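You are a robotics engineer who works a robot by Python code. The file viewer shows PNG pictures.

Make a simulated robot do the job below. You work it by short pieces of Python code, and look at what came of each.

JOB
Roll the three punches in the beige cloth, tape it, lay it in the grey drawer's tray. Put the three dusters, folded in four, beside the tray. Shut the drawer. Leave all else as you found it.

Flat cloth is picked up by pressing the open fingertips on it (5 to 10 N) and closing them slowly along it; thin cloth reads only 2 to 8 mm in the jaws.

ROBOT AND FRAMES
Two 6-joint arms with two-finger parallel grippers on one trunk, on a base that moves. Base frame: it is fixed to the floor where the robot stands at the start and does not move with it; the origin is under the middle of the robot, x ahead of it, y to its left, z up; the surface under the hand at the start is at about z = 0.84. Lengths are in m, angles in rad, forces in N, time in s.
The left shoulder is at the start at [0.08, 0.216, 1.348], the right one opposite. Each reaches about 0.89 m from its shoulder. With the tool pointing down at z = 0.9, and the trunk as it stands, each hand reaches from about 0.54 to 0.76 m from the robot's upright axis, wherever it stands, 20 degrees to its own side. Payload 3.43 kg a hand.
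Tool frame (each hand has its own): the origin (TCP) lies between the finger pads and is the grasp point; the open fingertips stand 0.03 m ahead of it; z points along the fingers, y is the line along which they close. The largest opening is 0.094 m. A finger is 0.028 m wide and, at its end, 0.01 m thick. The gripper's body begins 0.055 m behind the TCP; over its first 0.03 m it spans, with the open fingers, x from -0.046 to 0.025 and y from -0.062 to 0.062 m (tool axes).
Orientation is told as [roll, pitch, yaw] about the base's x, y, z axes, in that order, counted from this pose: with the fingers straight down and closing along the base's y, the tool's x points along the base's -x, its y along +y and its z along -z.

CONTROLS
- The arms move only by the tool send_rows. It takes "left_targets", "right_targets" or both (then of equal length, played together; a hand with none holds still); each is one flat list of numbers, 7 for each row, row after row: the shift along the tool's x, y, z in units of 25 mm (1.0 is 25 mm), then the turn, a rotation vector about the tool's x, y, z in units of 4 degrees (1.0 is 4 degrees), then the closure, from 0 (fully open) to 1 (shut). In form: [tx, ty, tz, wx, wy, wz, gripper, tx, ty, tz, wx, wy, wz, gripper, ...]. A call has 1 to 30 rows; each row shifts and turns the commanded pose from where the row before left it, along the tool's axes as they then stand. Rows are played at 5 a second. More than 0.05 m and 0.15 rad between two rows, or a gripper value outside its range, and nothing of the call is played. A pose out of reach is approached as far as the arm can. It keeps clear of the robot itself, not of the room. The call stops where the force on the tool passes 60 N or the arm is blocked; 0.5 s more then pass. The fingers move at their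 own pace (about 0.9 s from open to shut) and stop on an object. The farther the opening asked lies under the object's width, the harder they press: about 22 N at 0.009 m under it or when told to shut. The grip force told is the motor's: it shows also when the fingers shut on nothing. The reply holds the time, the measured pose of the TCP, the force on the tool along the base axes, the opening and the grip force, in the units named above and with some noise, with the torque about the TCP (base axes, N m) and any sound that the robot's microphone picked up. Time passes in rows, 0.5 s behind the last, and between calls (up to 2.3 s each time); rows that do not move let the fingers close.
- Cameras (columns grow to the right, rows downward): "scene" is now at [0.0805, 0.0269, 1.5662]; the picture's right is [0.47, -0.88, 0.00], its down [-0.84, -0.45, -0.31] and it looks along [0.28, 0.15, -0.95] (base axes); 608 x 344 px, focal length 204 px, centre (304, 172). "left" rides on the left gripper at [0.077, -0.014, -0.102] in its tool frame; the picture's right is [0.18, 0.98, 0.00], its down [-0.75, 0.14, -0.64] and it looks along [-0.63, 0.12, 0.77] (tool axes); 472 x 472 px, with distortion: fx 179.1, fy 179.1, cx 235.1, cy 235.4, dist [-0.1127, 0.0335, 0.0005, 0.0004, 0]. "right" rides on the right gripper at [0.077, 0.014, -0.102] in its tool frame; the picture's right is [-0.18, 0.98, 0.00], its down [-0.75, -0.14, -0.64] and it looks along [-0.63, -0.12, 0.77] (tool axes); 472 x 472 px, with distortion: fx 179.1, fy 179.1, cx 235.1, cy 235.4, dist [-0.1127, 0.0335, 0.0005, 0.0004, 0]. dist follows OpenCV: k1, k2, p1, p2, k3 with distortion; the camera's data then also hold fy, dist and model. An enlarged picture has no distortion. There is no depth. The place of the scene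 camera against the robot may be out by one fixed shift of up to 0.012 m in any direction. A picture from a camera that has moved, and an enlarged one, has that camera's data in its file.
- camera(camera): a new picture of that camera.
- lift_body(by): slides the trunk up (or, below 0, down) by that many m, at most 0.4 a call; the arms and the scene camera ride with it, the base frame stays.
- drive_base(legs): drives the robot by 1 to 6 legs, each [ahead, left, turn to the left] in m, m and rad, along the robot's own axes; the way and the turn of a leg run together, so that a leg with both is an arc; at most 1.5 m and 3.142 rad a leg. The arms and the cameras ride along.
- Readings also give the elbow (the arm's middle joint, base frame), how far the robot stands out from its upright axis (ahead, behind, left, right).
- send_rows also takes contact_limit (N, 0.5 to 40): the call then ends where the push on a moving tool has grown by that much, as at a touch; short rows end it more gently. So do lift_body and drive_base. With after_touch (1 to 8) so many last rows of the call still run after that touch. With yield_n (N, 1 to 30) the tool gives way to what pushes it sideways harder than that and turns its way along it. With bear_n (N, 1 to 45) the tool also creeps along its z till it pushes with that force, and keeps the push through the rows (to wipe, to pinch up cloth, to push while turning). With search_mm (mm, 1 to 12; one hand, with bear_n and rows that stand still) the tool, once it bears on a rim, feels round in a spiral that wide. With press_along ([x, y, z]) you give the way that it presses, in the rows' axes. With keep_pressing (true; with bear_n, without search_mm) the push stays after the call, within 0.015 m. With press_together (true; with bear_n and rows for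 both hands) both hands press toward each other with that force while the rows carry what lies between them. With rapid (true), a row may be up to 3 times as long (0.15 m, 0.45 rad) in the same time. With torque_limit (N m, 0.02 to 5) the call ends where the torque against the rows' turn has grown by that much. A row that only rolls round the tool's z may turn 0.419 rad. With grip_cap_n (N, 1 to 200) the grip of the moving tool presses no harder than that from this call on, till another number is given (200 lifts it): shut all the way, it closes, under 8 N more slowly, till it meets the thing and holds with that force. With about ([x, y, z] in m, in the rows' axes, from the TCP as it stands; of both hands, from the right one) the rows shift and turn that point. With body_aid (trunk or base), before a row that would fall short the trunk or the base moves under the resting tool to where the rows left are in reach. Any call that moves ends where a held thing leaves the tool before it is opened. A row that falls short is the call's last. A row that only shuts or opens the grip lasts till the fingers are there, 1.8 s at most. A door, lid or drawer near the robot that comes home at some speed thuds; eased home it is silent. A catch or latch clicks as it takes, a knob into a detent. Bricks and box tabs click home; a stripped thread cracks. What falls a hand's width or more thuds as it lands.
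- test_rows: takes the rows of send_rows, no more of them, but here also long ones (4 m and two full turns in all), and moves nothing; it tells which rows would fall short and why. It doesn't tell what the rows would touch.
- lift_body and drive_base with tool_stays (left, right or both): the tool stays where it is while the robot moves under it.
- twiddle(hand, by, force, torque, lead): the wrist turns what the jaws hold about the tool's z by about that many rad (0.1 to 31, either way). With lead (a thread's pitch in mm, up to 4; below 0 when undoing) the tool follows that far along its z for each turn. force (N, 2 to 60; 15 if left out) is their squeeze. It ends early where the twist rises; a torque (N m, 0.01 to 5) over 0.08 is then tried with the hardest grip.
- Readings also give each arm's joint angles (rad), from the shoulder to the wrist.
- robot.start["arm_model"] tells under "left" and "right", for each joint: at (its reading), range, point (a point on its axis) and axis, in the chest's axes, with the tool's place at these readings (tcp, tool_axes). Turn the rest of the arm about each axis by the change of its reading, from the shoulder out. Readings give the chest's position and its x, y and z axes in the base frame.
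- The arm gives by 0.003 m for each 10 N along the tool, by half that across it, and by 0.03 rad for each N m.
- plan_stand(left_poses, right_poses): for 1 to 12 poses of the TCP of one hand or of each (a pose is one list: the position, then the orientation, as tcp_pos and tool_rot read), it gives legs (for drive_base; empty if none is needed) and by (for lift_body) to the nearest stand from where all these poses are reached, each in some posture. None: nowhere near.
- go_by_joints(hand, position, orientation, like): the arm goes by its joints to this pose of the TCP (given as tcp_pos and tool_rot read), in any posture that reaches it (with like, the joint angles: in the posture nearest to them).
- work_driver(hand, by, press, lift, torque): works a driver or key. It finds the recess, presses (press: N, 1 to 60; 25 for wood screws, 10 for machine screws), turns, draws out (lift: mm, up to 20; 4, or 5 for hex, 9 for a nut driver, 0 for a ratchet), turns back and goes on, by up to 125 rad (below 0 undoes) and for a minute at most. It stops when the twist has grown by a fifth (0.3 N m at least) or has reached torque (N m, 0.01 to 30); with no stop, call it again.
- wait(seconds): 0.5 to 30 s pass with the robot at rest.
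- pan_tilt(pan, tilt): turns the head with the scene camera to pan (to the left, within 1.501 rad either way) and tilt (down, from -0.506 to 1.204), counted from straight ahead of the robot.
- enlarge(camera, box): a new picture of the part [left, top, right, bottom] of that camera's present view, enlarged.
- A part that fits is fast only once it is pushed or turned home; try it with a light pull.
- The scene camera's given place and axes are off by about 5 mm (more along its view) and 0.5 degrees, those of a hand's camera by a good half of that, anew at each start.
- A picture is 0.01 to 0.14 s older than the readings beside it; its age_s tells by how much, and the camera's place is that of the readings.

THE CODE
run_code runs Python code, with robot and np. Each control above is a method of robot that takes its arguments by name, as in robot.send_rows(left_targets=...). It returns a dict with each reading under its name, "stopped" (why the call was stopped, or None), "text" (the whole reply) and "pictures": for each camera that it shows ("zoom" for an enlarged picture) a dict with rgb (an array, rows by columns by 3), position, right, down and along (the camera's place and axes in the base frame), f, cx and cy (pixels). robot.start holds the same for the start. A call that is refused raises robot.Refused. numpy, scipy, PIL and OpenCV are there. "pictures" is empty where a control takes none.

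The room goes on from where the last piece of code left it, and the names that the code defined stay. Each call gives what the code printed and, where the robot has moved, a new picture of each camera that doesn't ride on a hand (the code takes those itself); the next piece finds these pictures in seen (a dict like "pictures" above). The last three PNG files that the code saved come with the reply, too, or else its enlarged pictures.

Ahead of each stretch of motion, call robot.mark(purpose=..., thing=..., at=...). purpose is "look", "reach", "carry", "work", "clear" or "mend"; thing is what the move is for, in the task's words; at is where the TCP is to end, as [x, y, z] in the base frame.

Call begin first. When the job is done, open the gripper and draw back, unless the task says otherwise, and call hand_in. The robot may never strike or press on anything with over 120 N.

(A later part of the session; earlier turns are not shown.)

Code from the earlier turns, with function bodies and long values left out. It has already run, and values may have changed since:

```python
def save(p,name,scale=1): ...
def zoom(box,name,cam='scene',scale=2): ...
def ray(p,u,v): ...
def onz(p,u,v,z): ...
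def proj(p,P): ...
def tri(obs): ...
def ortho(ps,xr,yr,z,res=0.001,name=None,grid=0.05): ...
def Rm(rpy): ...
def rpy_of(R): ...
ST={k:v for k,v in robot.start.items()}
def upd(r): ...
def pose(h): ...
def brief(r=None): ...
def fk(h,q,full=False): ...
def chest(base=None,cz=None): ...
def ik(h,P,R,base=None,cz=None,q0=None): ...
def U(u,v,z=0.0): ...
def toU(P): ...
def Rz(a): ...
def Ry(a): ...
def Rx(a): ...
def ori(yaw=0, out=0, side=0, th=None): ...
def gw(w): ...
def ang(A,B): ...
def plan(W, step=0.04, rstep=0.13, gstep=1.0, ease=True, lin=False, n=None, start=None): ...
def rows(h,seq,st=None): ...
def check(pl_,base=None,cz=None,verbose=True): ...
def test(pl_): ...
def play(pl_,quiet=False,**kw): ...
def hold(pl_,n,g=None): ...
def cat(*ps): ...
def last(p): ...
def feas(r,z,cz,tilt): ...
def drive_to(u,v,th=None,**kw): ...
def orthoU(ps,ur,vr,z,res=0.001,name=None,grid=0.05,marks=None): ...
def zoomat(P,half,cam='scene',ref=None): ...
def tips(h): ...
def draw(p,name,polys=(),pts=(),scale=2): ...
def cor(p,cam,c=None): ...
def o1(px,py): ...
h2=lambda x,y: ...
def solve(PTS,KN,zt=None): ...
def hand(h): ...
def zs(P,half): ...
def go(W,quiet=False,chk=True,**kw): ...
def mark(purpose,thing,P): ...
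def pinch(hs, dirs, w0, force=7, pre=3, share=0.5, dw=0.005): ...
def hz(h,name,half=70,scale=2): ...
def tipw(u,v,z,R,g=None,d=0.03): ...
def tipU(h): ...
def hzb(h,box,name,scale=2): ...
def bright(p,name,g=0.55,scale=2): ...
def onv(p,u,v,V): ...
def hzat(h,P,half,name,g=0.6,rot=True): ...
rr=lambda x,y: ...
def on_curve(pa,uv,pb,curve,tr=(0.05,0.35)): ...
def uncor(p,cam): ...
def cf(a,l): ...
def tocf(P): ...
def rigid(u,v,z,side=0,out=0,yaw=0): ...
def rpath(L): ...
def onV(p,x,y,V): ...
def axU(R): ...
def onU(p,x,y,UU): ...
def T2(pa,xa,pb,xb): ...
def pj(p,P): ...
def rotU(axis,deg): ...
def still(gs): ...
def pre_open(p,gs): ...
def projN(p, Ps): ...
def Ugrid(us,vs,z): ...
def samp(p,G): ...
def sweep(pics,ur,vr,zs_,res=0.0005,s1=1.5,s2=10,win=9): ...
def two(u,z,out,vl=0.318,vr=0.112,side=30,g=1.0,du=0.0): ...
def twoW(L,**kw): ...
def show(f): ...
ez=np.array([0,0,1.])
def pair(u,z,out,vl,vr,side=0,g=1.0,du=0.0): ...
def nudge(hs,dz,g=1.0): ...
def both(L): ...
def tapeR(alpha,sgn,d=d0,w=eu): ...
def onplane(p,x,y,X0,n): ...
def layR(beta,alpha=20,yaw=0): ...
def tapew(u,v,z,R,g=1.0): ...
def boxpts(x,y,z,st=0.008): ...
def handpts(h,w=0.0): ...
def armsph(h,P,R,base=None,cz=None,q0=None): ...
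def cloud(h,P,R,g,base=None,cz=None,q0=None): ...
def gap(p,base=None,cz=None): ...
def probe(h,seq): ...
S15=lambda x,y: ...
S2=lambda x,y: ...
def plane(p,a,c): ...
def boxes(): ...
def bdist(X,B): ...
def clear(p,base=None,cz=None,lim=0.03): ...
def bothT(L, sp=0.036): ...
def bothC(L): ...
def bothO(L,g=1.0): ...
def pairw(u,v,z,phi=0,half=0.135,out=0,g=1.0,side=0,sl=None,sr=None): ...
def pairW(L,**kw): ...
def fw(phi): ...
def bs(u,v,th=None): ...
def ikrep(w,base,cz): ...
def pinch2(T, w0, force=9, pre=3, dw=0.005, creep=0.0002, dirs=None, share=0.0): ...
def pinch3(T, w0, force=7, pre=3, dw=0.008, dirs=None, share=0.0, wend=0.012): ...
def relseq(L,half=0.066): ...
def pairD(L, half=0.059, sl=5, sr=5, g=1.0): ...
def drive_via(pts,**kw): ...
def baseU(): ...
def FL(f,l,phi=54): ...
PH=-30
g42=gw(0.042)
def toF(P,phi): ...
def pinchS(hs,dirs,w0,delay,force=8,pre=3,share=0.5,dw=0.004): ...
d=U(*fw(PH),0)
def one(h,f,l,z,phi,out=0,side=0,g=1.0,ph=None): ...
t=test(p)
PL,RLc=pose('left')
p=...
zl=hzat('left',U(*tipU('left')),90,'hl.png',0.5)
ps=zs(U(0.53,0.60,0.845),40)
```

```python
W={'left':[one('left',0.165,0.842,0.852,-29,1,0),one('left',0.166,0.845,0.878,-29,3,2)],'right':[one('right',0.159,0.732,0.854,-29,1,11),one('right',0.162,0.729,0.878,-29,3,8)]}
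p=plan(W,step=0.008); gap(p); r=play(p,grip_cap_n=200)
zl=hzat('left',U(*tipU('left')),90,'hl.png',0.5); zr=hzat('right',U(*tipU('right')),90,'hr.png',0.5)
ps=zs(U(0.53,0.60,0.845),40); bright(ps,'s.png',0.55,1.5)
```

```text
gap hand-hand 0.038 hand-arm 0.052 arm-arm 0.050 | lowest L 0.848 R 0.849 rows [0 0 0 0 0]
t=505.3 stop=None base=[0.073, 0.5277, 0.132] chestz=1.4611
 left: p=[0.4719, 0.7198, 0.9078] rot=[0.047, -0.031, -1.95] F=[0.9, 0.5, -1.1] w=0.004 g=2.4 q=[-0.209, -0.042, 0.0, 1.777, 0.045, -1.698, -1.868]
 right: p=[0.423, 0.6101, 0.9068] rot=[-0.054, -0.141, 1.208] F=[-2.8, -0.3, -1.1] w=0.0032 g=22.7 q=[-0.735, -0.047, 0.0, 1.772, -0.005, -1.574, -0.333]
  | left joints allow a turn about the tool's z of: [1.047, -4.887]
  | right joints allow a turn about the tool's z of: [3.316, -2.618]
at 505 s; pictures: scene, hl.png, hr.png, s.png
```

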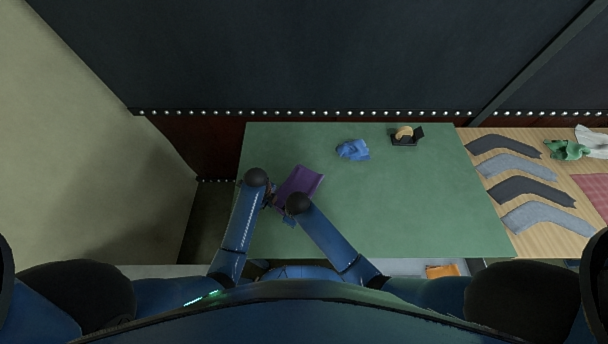

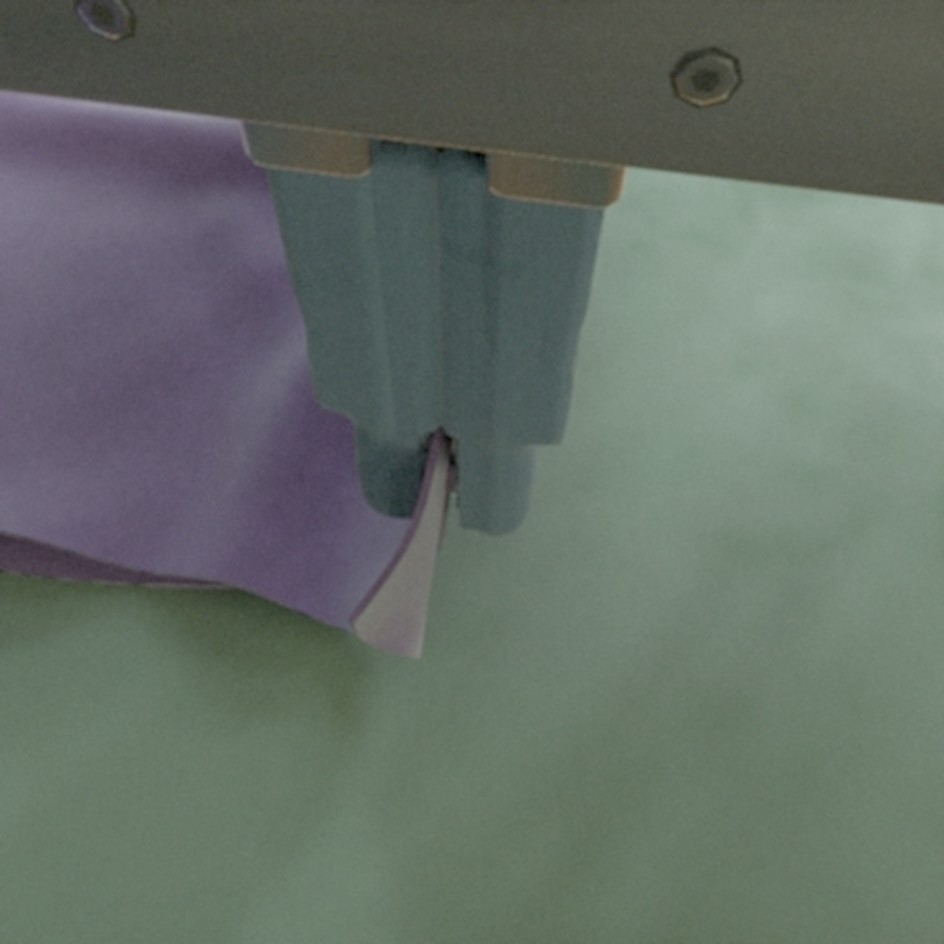

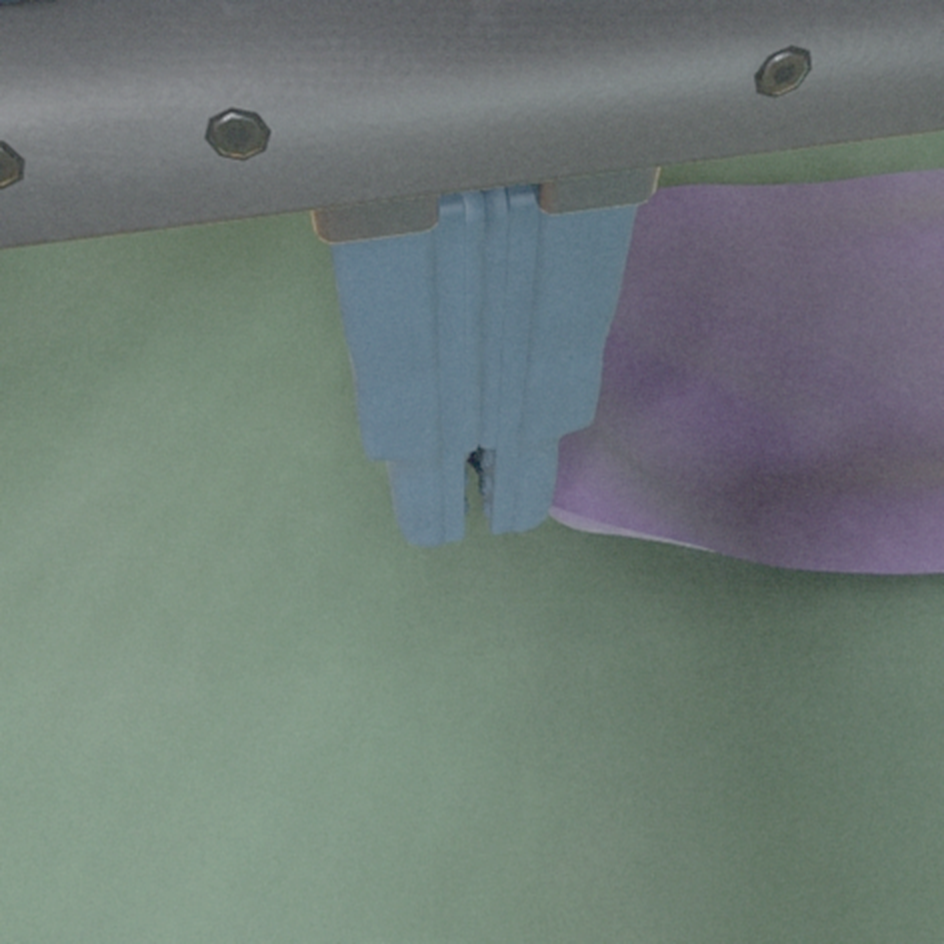

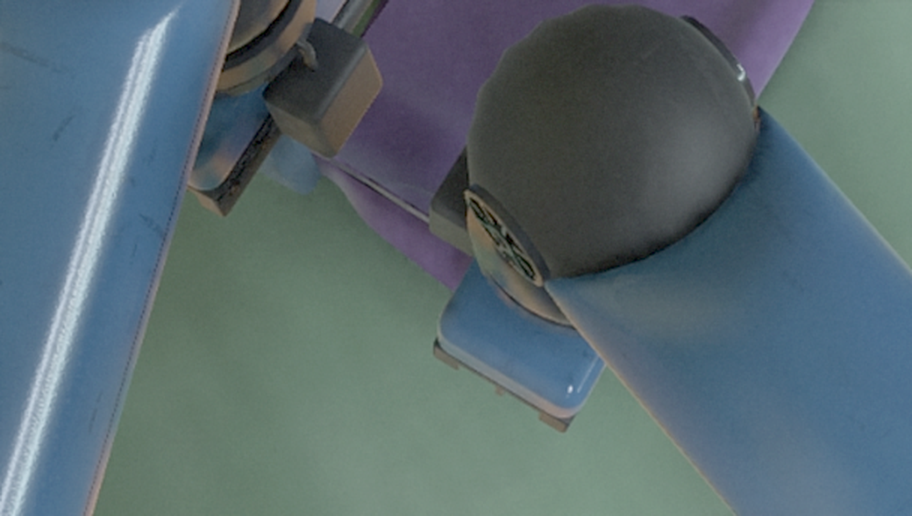

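```python
r=play(hold(still({'left':1.0}),1),grip_cap_n=21)
zl=hzat('left',U(*tipU('left')),90,'hl.png',0.5)
```

```text
t=505.8 stop=None base=[0.073, 0.5277, 0.132] chestz=1.4611
 left: p=[0.4719, 0.7198, 0.9076] rot=[0.047, -0.031, -1.95] F=[0.9, 0.9, -1.0] w=0.004 g=3.3 q=[-0.211, -0.042, 0.0, 1.777, 0.044, -1.696, -1.868]
 right: p=[0.4231, 0.6101, 0.9068] rot=[-0.054, -0.141, 1.208] F=[-2.9, -0.5, -1.1] w=0.0032 g=22.4 q=[-0.735, -0.047, 0.0, 1.772, -0.003, -1.574, -0.333]
  | left joints allow a turn about the tool's z of: [1.047, -4.887]
at 506 s; pictures: scene, hl.png
```

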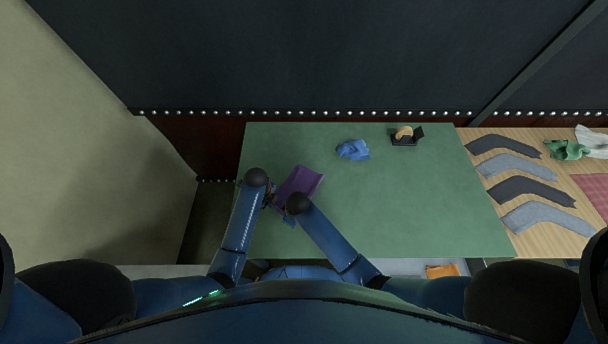

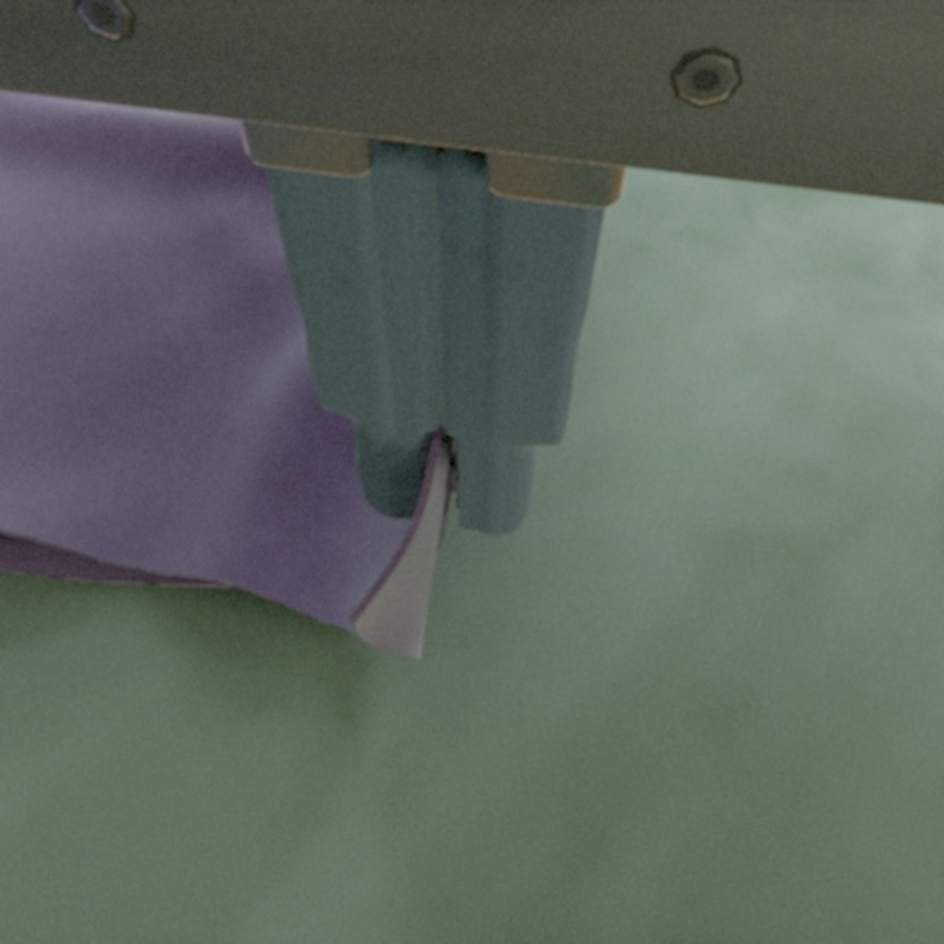

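```python
r=upd(robot.wait(seconds=1.0)); brief(r)
```

```text
t=506.8 stop=None base=[0.073, 0.5277, 0.132] chestz=1.4611
 left: p=[0.472, 0.7198, 0.9076] rot=[0.047, -0.031, -1.95] F=[0.9, 0.7, -1.0] w=0.004 g=3.0 q=[-0.211, -0.042, 0.0, 1.775, 0.044, -1.696, -1.868]
 right: p=[0.4232, 0.6101, 0.9067] rot=[-0.054, -0.141, 1.208] F=[-2.8, -0.4, -0.9] w=0.0032 g=22.3 q=[-0.735, -0.047, 0.0, 1.772, -0.003, -1.573, -0.333]
at 507 s; pictures: scene
```

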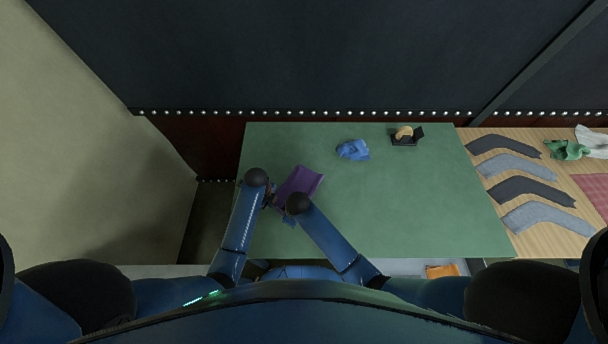

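```python
mark('mend','purple duster',one('left',0.165,0.842,0.8465,-29,1,0)[0])
W={'left':[one('left',0.165,0.842,0.8465,-29,1,0)],'right':[one('right',0.160,0.731,0.854,-29,1,10)]}
p=plan(W,n=3); a=p['left'][-1]; b=p['right'][-1]
p['left']+=[(a[0],a[1],gw(0.0085)),(a[0],a[1],1.0),(a[0],a[1],1.0)]; p['right']+=[b]*3
r=play(p,grip_cap_n=200)
zl=hzat('left',U(*tipU('left')),90,'hl.png',0.5)
```

```text
t=508.8 stop=None base=[0.073, 0.5277, 0.132] chestz=1.4611
 left: p=[0.4718, 0.717, 0.8767] rot=[0.023, -0.003, -1.939] F=[1.1, 0.7, -0.1] w=0.0036 g=16.0 q=[-0.239, -0.033, 0.0, 1.67, 0.009, -1.616, -1.838]
 right: p=[0.4219, 0.6109, 0.8842] rot=[-0.019, -0.178, 1.203] F=[-1.9, -1.2, -0.5] w=0.0032 g=22.1 q=[-0.714, -0.061, 0.0, 1.712, 0.042, -1.477, -0.351]
  | left joints allow a turn about the tool's z of: [1.047, -4.712]
  | right joints allow a turn about the tool's z of: [2.793, -2.618]
at 509 s; pictures: scene, hl.png
```

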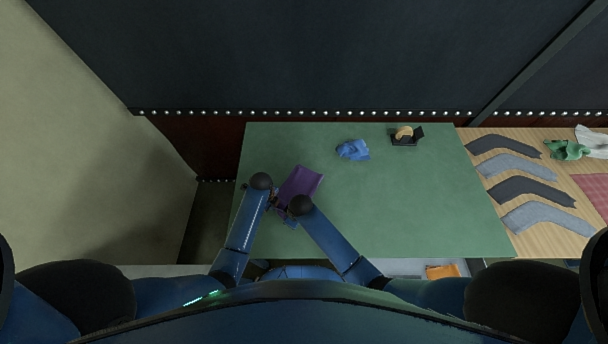

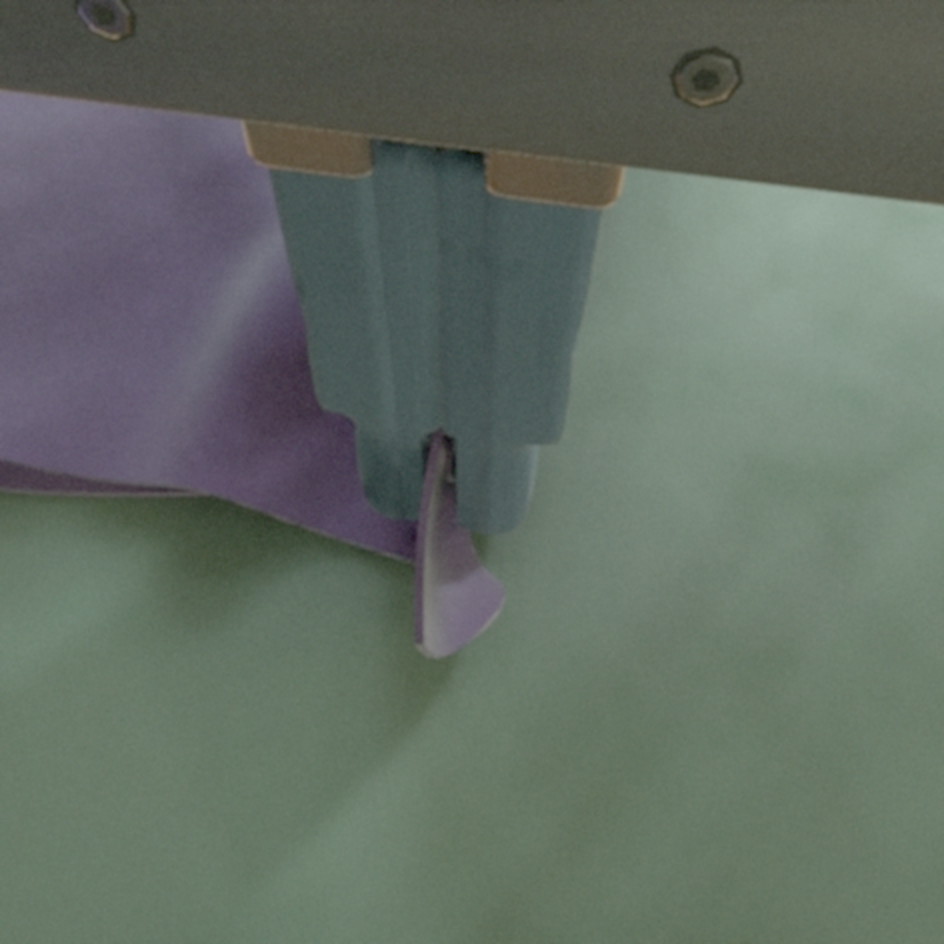

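```python
L=[(0.552,0.592,0.925,-27,8,0,0,{'sl':3,'sr':9,'half':0.0565}),(0.588,0.548,1.03,-16,21,0,0),(0.628,0.453,1.125,0,33,0,0)]
p=plan(pairD(L,half=0.057,sl=6,sr=6),step=0.032); check(p); gap(p); t=test(p)
if 'every row' in t['text']:
    mark('carry','purple duster',p['left'][-1][0]); r=play(p)
    pl=hand('left'); pr=hand('right'); bright(pl,'hl.png',0.6); bright(pr,'hr.png',0.6)
    ps=zs(U(0.63,0.45,1.0),70); bright(ps,'s.png',0.6,1.5)
```

```text
left 12 rows; worst 0.0 qmin [-0.61 -0.04  0.    1.73 -0.24 -1.86 -1.85] qmax [-0.18  0.17  0.    2.26  0.12 -1.65 -1.12] elbow zmin 1.098
right 12 rows; worst 0.0 qmin [-0.72 -0.04  0.    1.74 -0.23 -1.86 -1.36] qmax [-0.26  0.05  0.    2.39  0.02 -1.52 -0.36] elbow zmin 1.098
gap hand-hand 0.040 hand-arm 0.054 arm-arm 0.052 | lowest L 0.864 R 0.867 rows [0 0 0 0 0]
every row is in reach
t=511.7 stop=None base=[0.073, 0.5277, 0.132] chestz=1.4611
 left: p=[0.5377, 0.59, 1.1501] rot=[0.576, -0.089, -1.492] F=[2.8, 2.8, 0.0] w=0.0036 g=16.2 q=[-0.621, 0.173, 0.0, 2.236, -0.239, -1.861, -1.117]
 right: p=[0.5538, 0.4716, 1.1493] rot=[-0.576, -0.084, 1.758] F=[-4.3, 2.1, -0.7] w=0.0032 g=21.8 q=[-0.26, 0.044, 0.0, 2.403, -0.049, -1.866, -1.363]
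  | left joints allow a turn about the tool's z of: [1.745, -4.014]
  | right joints allow a turn about the tool's z of: [4.363, -1.571]
at 513 s; pictures: scene, hl.png, hr.png, s.png
```

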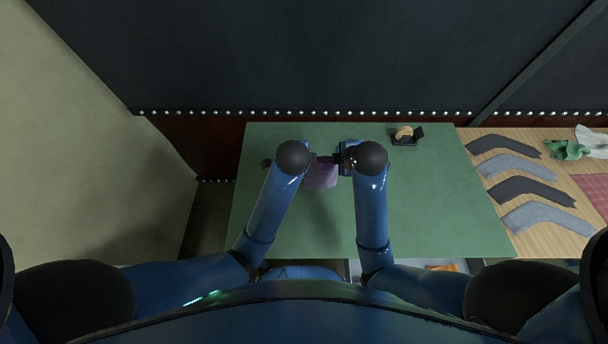

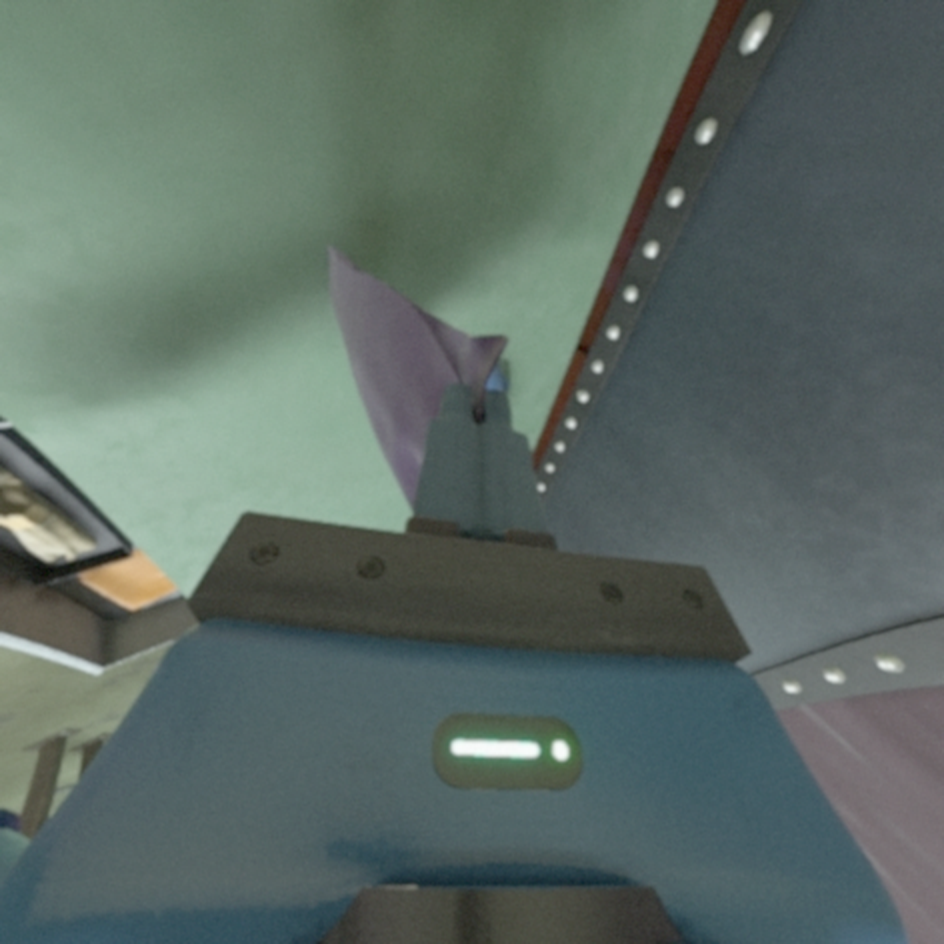

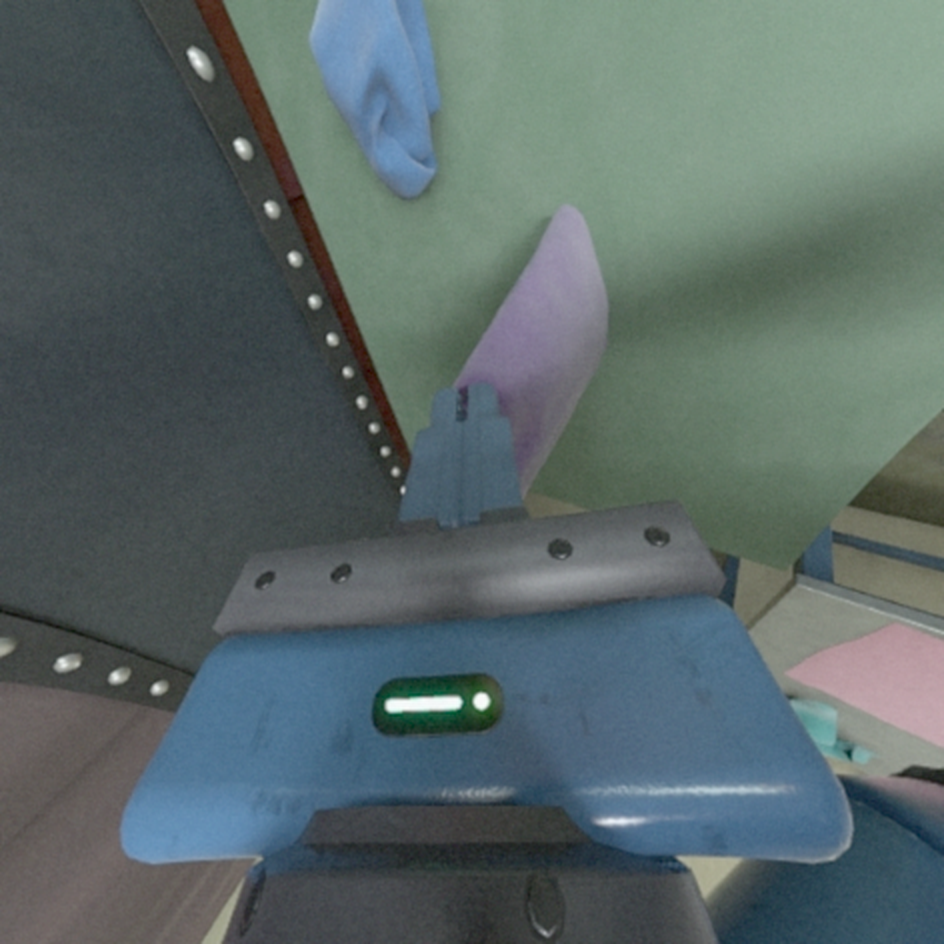

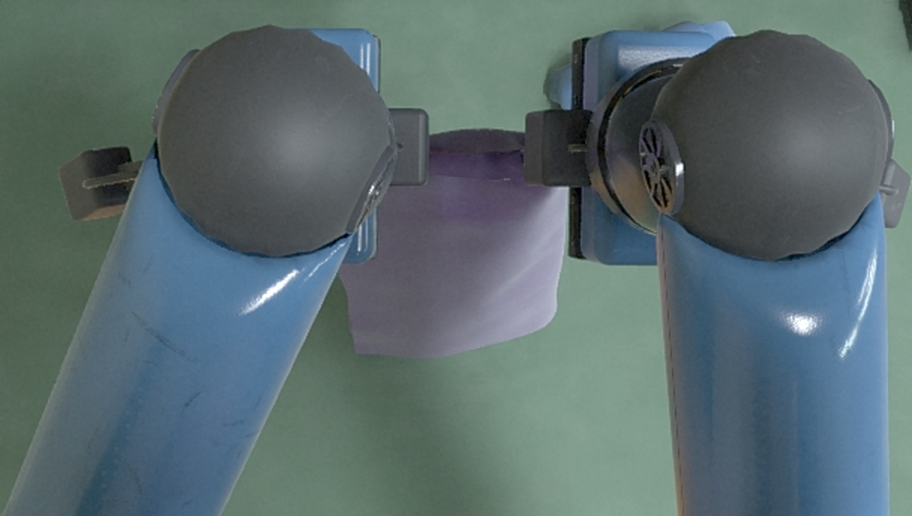

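```python
mark('carry','purple duster',U(0.32,-0.065,1.15))
r=drive_via([(0.0,0.42),(-0.165,-0.062)]); brief(r); print(baseU(),tipU('left'),tipU('right'))
pl=hand('left'); pr=hand('right'); bright(pl,'hl.png',0.6); bright(pr,'hr.png',0.6)
ps=zs(U(0.27,-0.10,0.75),70); bright(ps,'s.png',0.6,1.5)
```

```text
t=518.7 stop=None base=[-0.1472, -0.0841, 0.143] chestz=1.4611
 left: p=[0.3153, -0.0211, 1.1495] rot=[0.574, -0.089, -1.489] F=[1.6, 2.0, -0.9] w=0.0036 g=16.2 q=[-0.62, 0.171, 0.0, 2.236, -0.237, -1.859, -1.117]
 right: p=[0.3321, -0.1398, 1.1497] rot=[-0.578, -0.087, 1.77] F=[-1.6, 0.9, -0.9] w=0.0032 g=22.1 q=[-0.253, 0.042, 0.0, 2.405, -0.037, -1.864, -1.368]
[-0.157 -0.064] [ 0.326 -0.066  1.124] [ 0.326 -0.18   1.125]
at 519 s; pictures: scene, hl.png, hr.png, s.png
```

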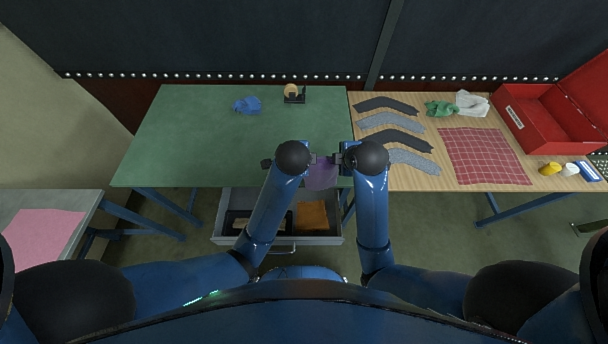

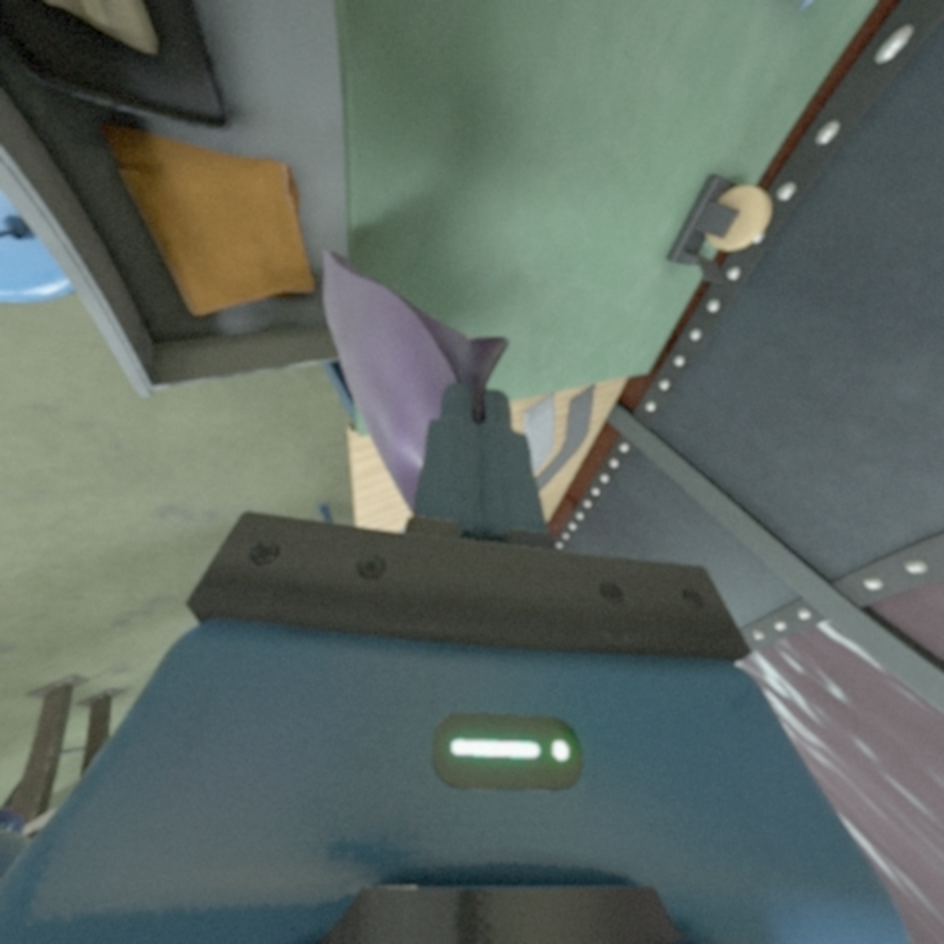

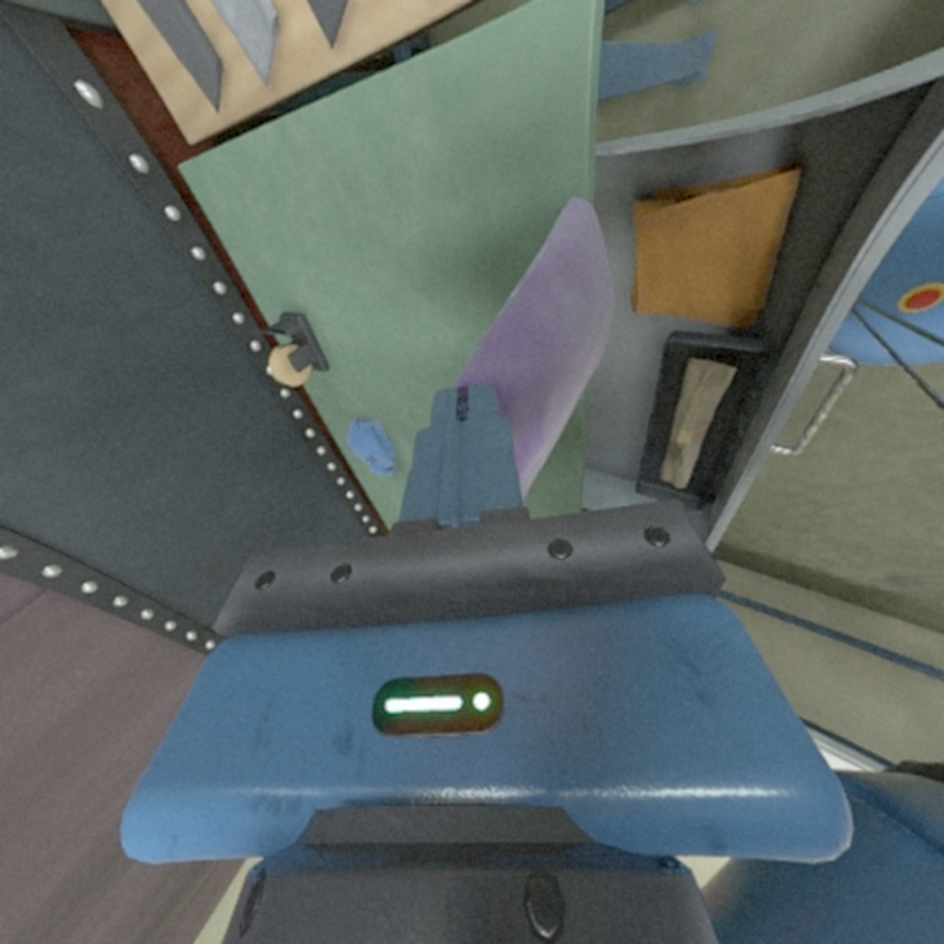

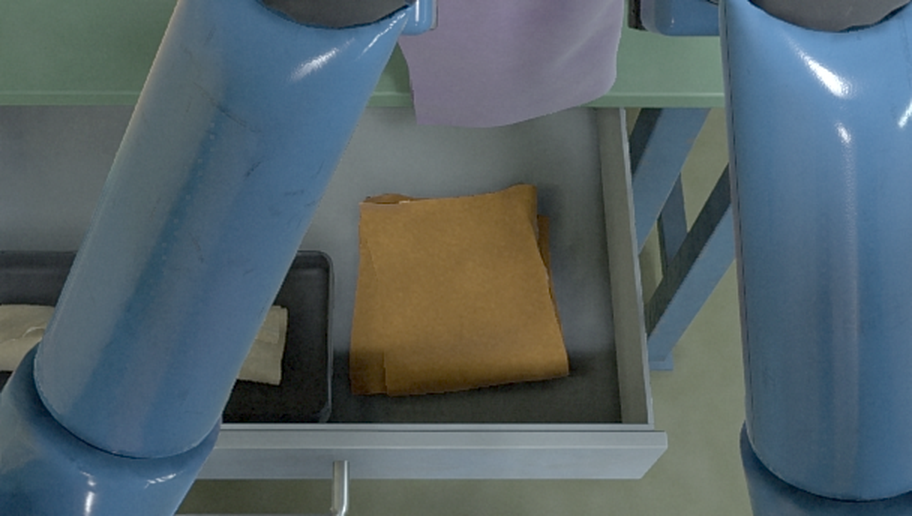

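```python
def T3(*o):
    X,e=tri(list(o)); return toU(X).round(3),np.round(e,4)
print('orange near-right',T3((ps,*S15(568,376)),(pl,*h2(195,315)),(pr,*h2(801,170))))
print('orange far-right',T3((ps,*S15(535,186)),(pl,*h2(314,290)),(pr,*h2(637,201))))
print('orange near-left',T3((ps,*S15(351,393)),(pl,*h2(104,126)),(pr,*h2(757,328))))
print('orange far-left',T3((ps,*S15(361,203)),(pl,*h2(287,165)),(pr,*h2(637,314))))
print('tray corner',T3((ps,*S15(330,254)),(pl,*h2(224,122)),(pr,*h2(669,333))))
print('purple bottom left',T3((ps,*S15(417,123)),(pl,*h2(325,252))))
print('purple bottom right',T3((ps,*S15(616,85)),(pr,*h2(577,198))))
print('drawer right wall front top',toU(onz(ps,*S15(649,425),0.78)), 'table edge',toU(onz(ps,*S15(680,93),0.84)))
zl=hzat('left',U(0.33,-0.08,1.0),80,'hl.png',0.5); zr=hzat('right',U(0.33,-0.18,1.0),80,'hr.png',0.5)
```

```text
orange near-right (array([ 0.208, -0.194,  0.701]), array([0.004, 0.006, 0.004]))
orange far-right (array([ 0.356, -0.176,  0.698]), array([0.001, 0.004, 0.004]))
orange near-left (array([ 0.194, -0.034,  0.693]), array([0.002, 0.007, 0.006]))
orange far-left (array([ 0.339, -0.038,  0.701]), array([0.   , 0.004, 0.003]))
tray corner (array([ 0.292, -0.015,  0.702]), array([0.004, 0.002, 0.003]))
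purple bottom left (array([ 0.337, -0.08 ,  0.859]), array([0.001, 0.001]))
purple bottom right (array([ 0.362, -0.215,  0.874]), array([0.003, 0.003]))
drawer right wall front top [ 0.152 -0.237  0.78 ] table edge [ 0.37  -0.267  0.84 ]
at 519 s; pictures: hl.png, hr.png
```

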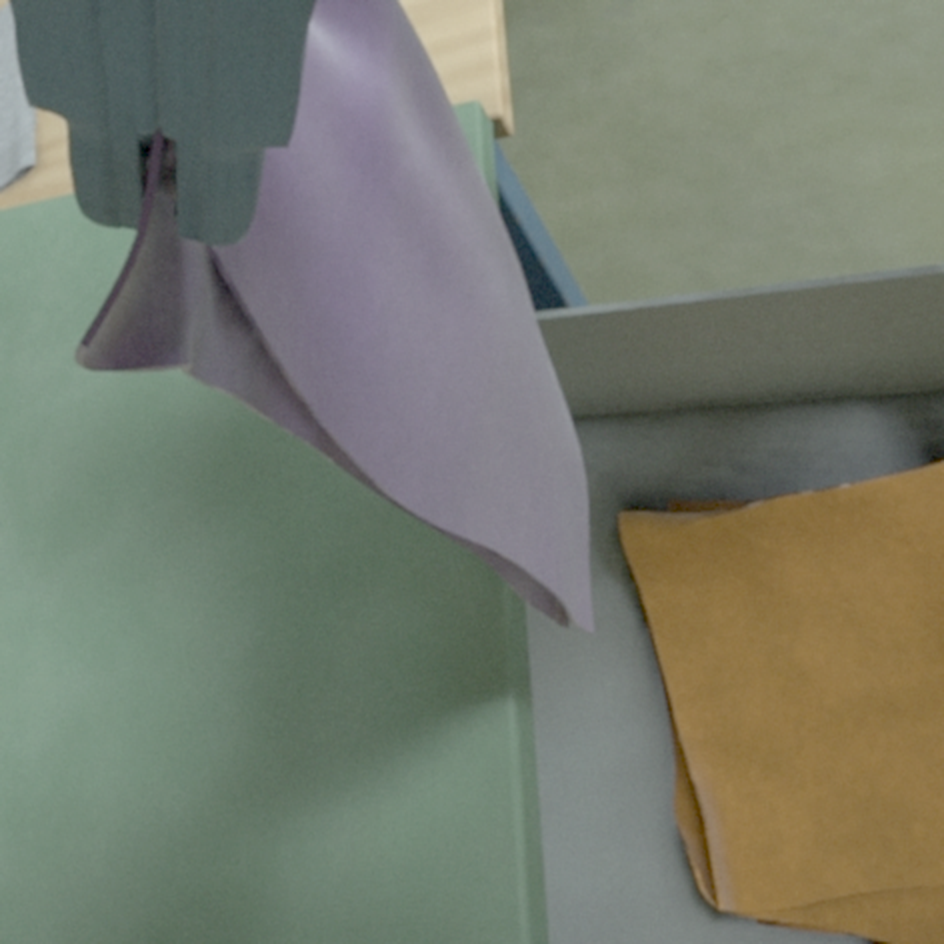

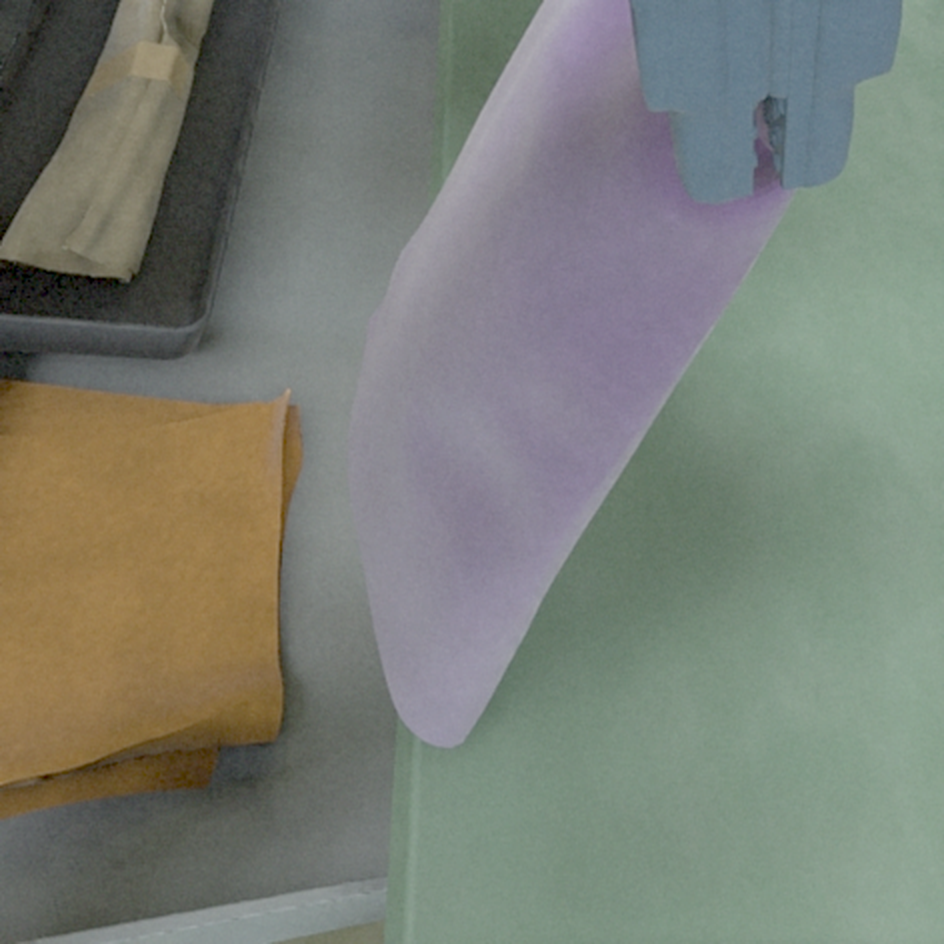

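```python
VC=-0.113
kw=dict(half=0.057,sl=6,sr=6)
L=[(0.305,VC-0.003,1.055,0,25,0,-0.006),(0.328,VC,0.982,0,15,-0.004,-0.010)]
p=plan(pairD(L,**kw),step=0.028); check(p); gap(p); clear(p); t=test(p)
if 'every row' in t['text']:
    mark('carry','purple duster',p['left'][-1][0]); r=play(p)
    zl=hzat('left',U(0.32,-0.08,0.78),90,'hl.png',0.5); zr=hzat('right',U(0.32,-0.16,0.78),90,'hr.png',0.5)
    ps=zs(U(0.29,-0.11,0.76),50); bright(ps,'s.png',0.6,1.5)
```

```text
left 7 rows; worst 0.0 qmin [-0.62  0.08  0.    1.86 -0.22 -1.85 -1.11] qmax [-0.5   0.15  0.    2.23 -0.03 -1.72 -1.08] elbow zmin 1.103
right 7 rows; worst 0.0 qmin [-0.27 -0.05  0.    1.98 -0.04 -1.85 -1.36] qmax [-0.23  0.02  0.    2.39  0.04 -1.72 -1.32] elbow zmin 1.097
gap hand-hand 0.044 hand-arm 0.062 arm-arm 0.063 | lowest L 0.978 R 0.968 rows [0 6 0 6 6]
near: {}
every row is in reach
t=520.7 stop=None base=[-0.1472, -0.0844, 0.143] chestz=1.4611
 left: p=[0.3244, -0.011, 1.0108] rot=[0.265, -0.099, -1.463] F=[0.8, 1.0, -0.4] w=0.0036 g=17.0 q=[-0.499, 0.143, 0.0, 1.864, -0.033, -1.724, -1.101]
 right: p=[0.3365, -0.13, 1.0006] rot=[-0.267, -0.103, 1.731] F=[-3.4, 0.5, -1.2] w=0.0032 g=22.0 q=[-0.236, 0.017, 0.0, 1.981, 0.04, -1.714, -1.328]
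  | left joints allow a turn about the tool's z of: [1.745, -4.014]
  | right joints allow a turn about the tool's z of: [4.189, -1.571]
at 523 s; pictures: scene, hl.png, hr.png, s.png
```

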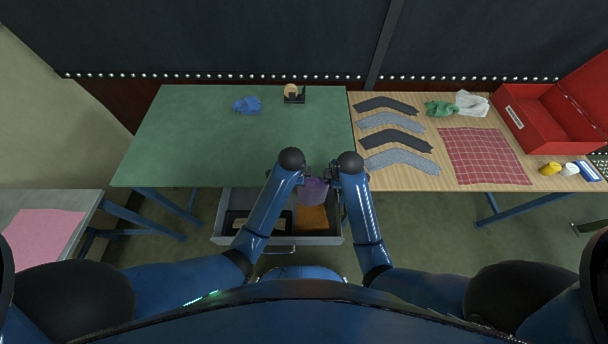

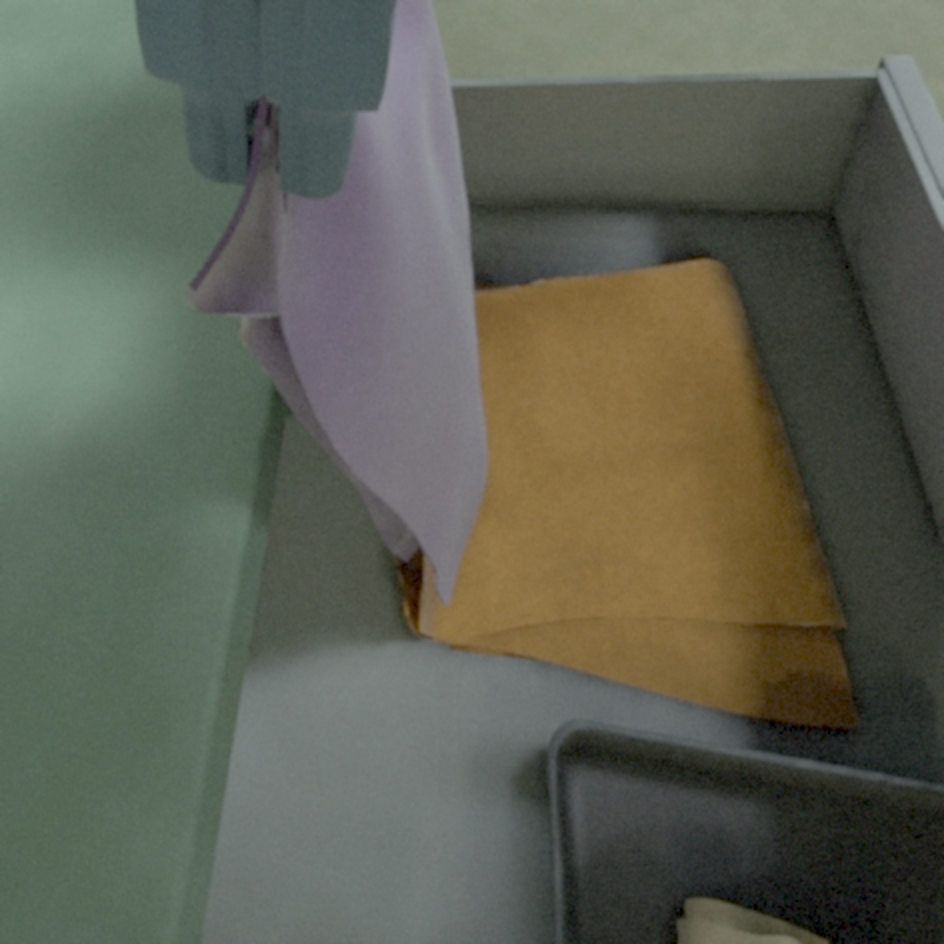

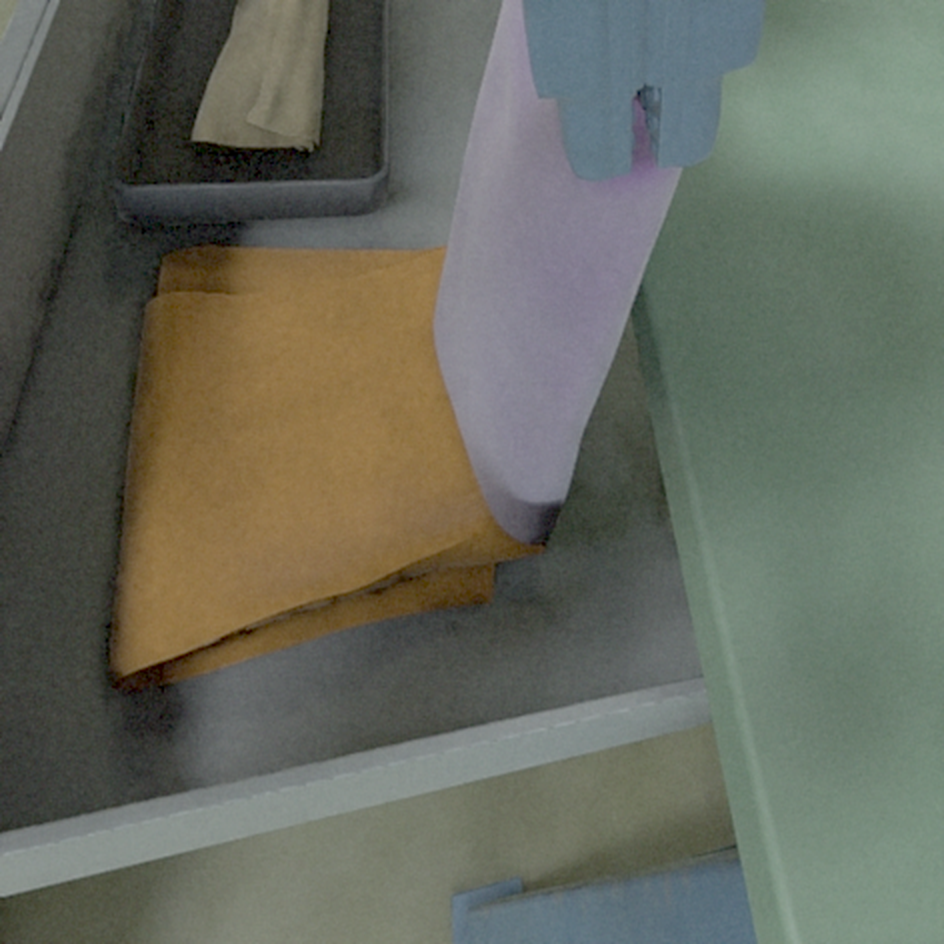

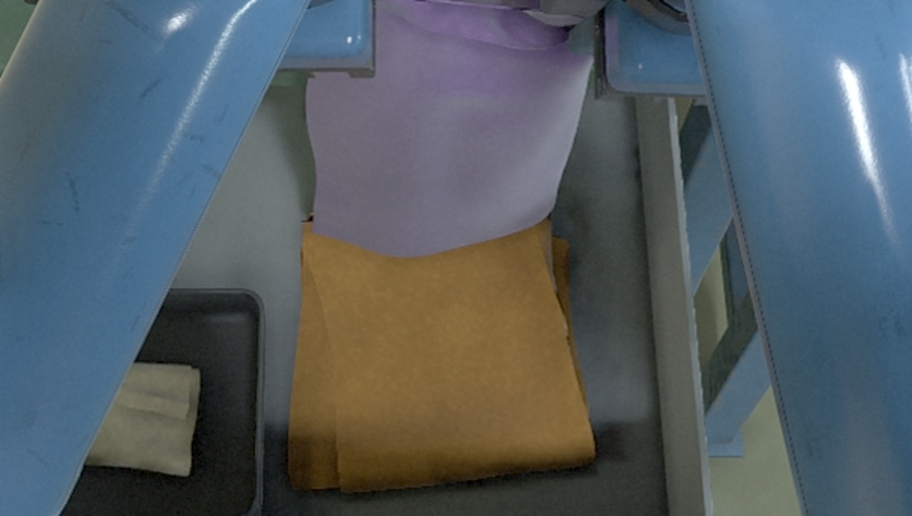

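```python
print('purple bottom left',T3((ps,*S15(313,233)),(zl,*rr(445,603))))
print('purple bottom right',T3((ps,*S15(548,218)),(zr,*rr(535,545))))
print('mid',T3((ps,*S15(415,258)),(zr,*rr(435,330))),T3((ps,*S15(415,258)),(zl,*rr(488,465))))
print('orange near-right',T3((ps,*S15(594,460)),(zl,*rr(708,259)),(zr,*rr(114,685))))
print('orange near-left top',T3((ps,*S15(340,490)),(zl,*rr(845,627)),(zr,*rr(150,297))))
print('orange far-left',T3((ps,*S15(303,222)),(zl,*rr(420,632))))
print(tipU('left'),tipU('right'))
```

```text
purple bottom left (array([ 0.329, -0.045,  0.71 ]), array([0.001, 0.001]))
purple bottom right (array([ 0.348, -0.175,  0.697]), array([0.004, 0.004]))
mid (array([ 0.31 , -0.099,  0.729]), array([0.002, 0.002])) (array([ 0.317, -0.1  ,  0.698]), array([0.002, 0.002]))
orange near-right (array([ 0.211, -0.196,  0.698]), array([0.004, 0.006, 0.003]))
orange near-left top (array([ 0.193, -0.06 ,  0.695]), array([0.002, 0.003, 0.002]))
orange far-left (array([ 0.341, -0.038,  0.696]), array([0., 0.]))
[ 0.328 -0.058  0.982] [ 0.324 -0.171  0.972]
at 523 s; pictures: none, as the robot has not moved
```

```python
L=[(0.323,VC,0.968,0,15,-0.003,-0.009),(0.298,VC,0.957,0,14,-0.001,-0.008),(0.25,VC,0.935,0,13,0.003,-0.007),(0.20,VC,0.903,0,12,0.007,-0.006),(0.180,VC,0.877,0,10,0.008,-0.006),(0.184,VC,0.854,0,8,0.008,-0.006)]
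p=plan(pairD(L,**kw),step=0.018); check(p); gap(p); clear(p); t=test(p)
if 'every row' in t['text']:
    mark('carry','purple duster',p['left'][-1][0]); r=play(p)
    zl=hzat('left',U(0.26,-0.07,0.74),130,'hl.png',0.5); zr=hzat('right',U(0.26,-0.16,0.74),130,'hr.png',0.5)
    ps=zs(U(0.27,-0.11,0.74),50); bright(ps,'s.png',0.6,1.5)
```

```text
left 13 rows; worst 0.0 qmin [-0.71 -0.2   0.    1.82 -0.05 -1.7  -1.1 ] qmax [-0.5   0.13  0.    1.96 -0.   -1.47 -0.88] elbow zmin 1.097
right 13 rows; worst 0.0 qmin [-0.35 -0.33  0.    1.9   0.03 -1.69 -1.33] qmax [-0.24  0.01  0.    2.06  0.05 -1.44 -1.22] elbow zmin 1.097
gap hand-hand 0.045 hand-arm 0.062 arm-arm 0.063 | lowest L 0.851 R 0.845 rows [12  0  0 12 12]
near: {}
every row is in reach
t=525.8 stop=None base=[-0.1472, -0.0844, 0.143] chestz=1.4611
 left: p=[0.1849, -0.0285, 0.8837] rot=[0.143, -0.103, -1.45] F=[1.8, -0.3, -0.2] w=0.0036 g=15.8 q=[-0.682, -0.175, 0.0, 1.822, -0.007, -1.471, -0.904]
 right: p=[0.209, -0.1465, 0.878] rot=[-0.141, -0.103, 1.724] F=[-3.2, 0.3, 1.7] w=0.0032 g=22.2 q=[-0.34, -0.293, 0.0, 1.908, 0.051, -1.445, -1.236]
  | left joints allow a turn about the tool's z of: [2.094, -3.84]
  | right joints allow a turn about the tool's z of: [4.189, -1.745]
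at 526 s; pictures: scene, hl.png, hr.png, s.png
```

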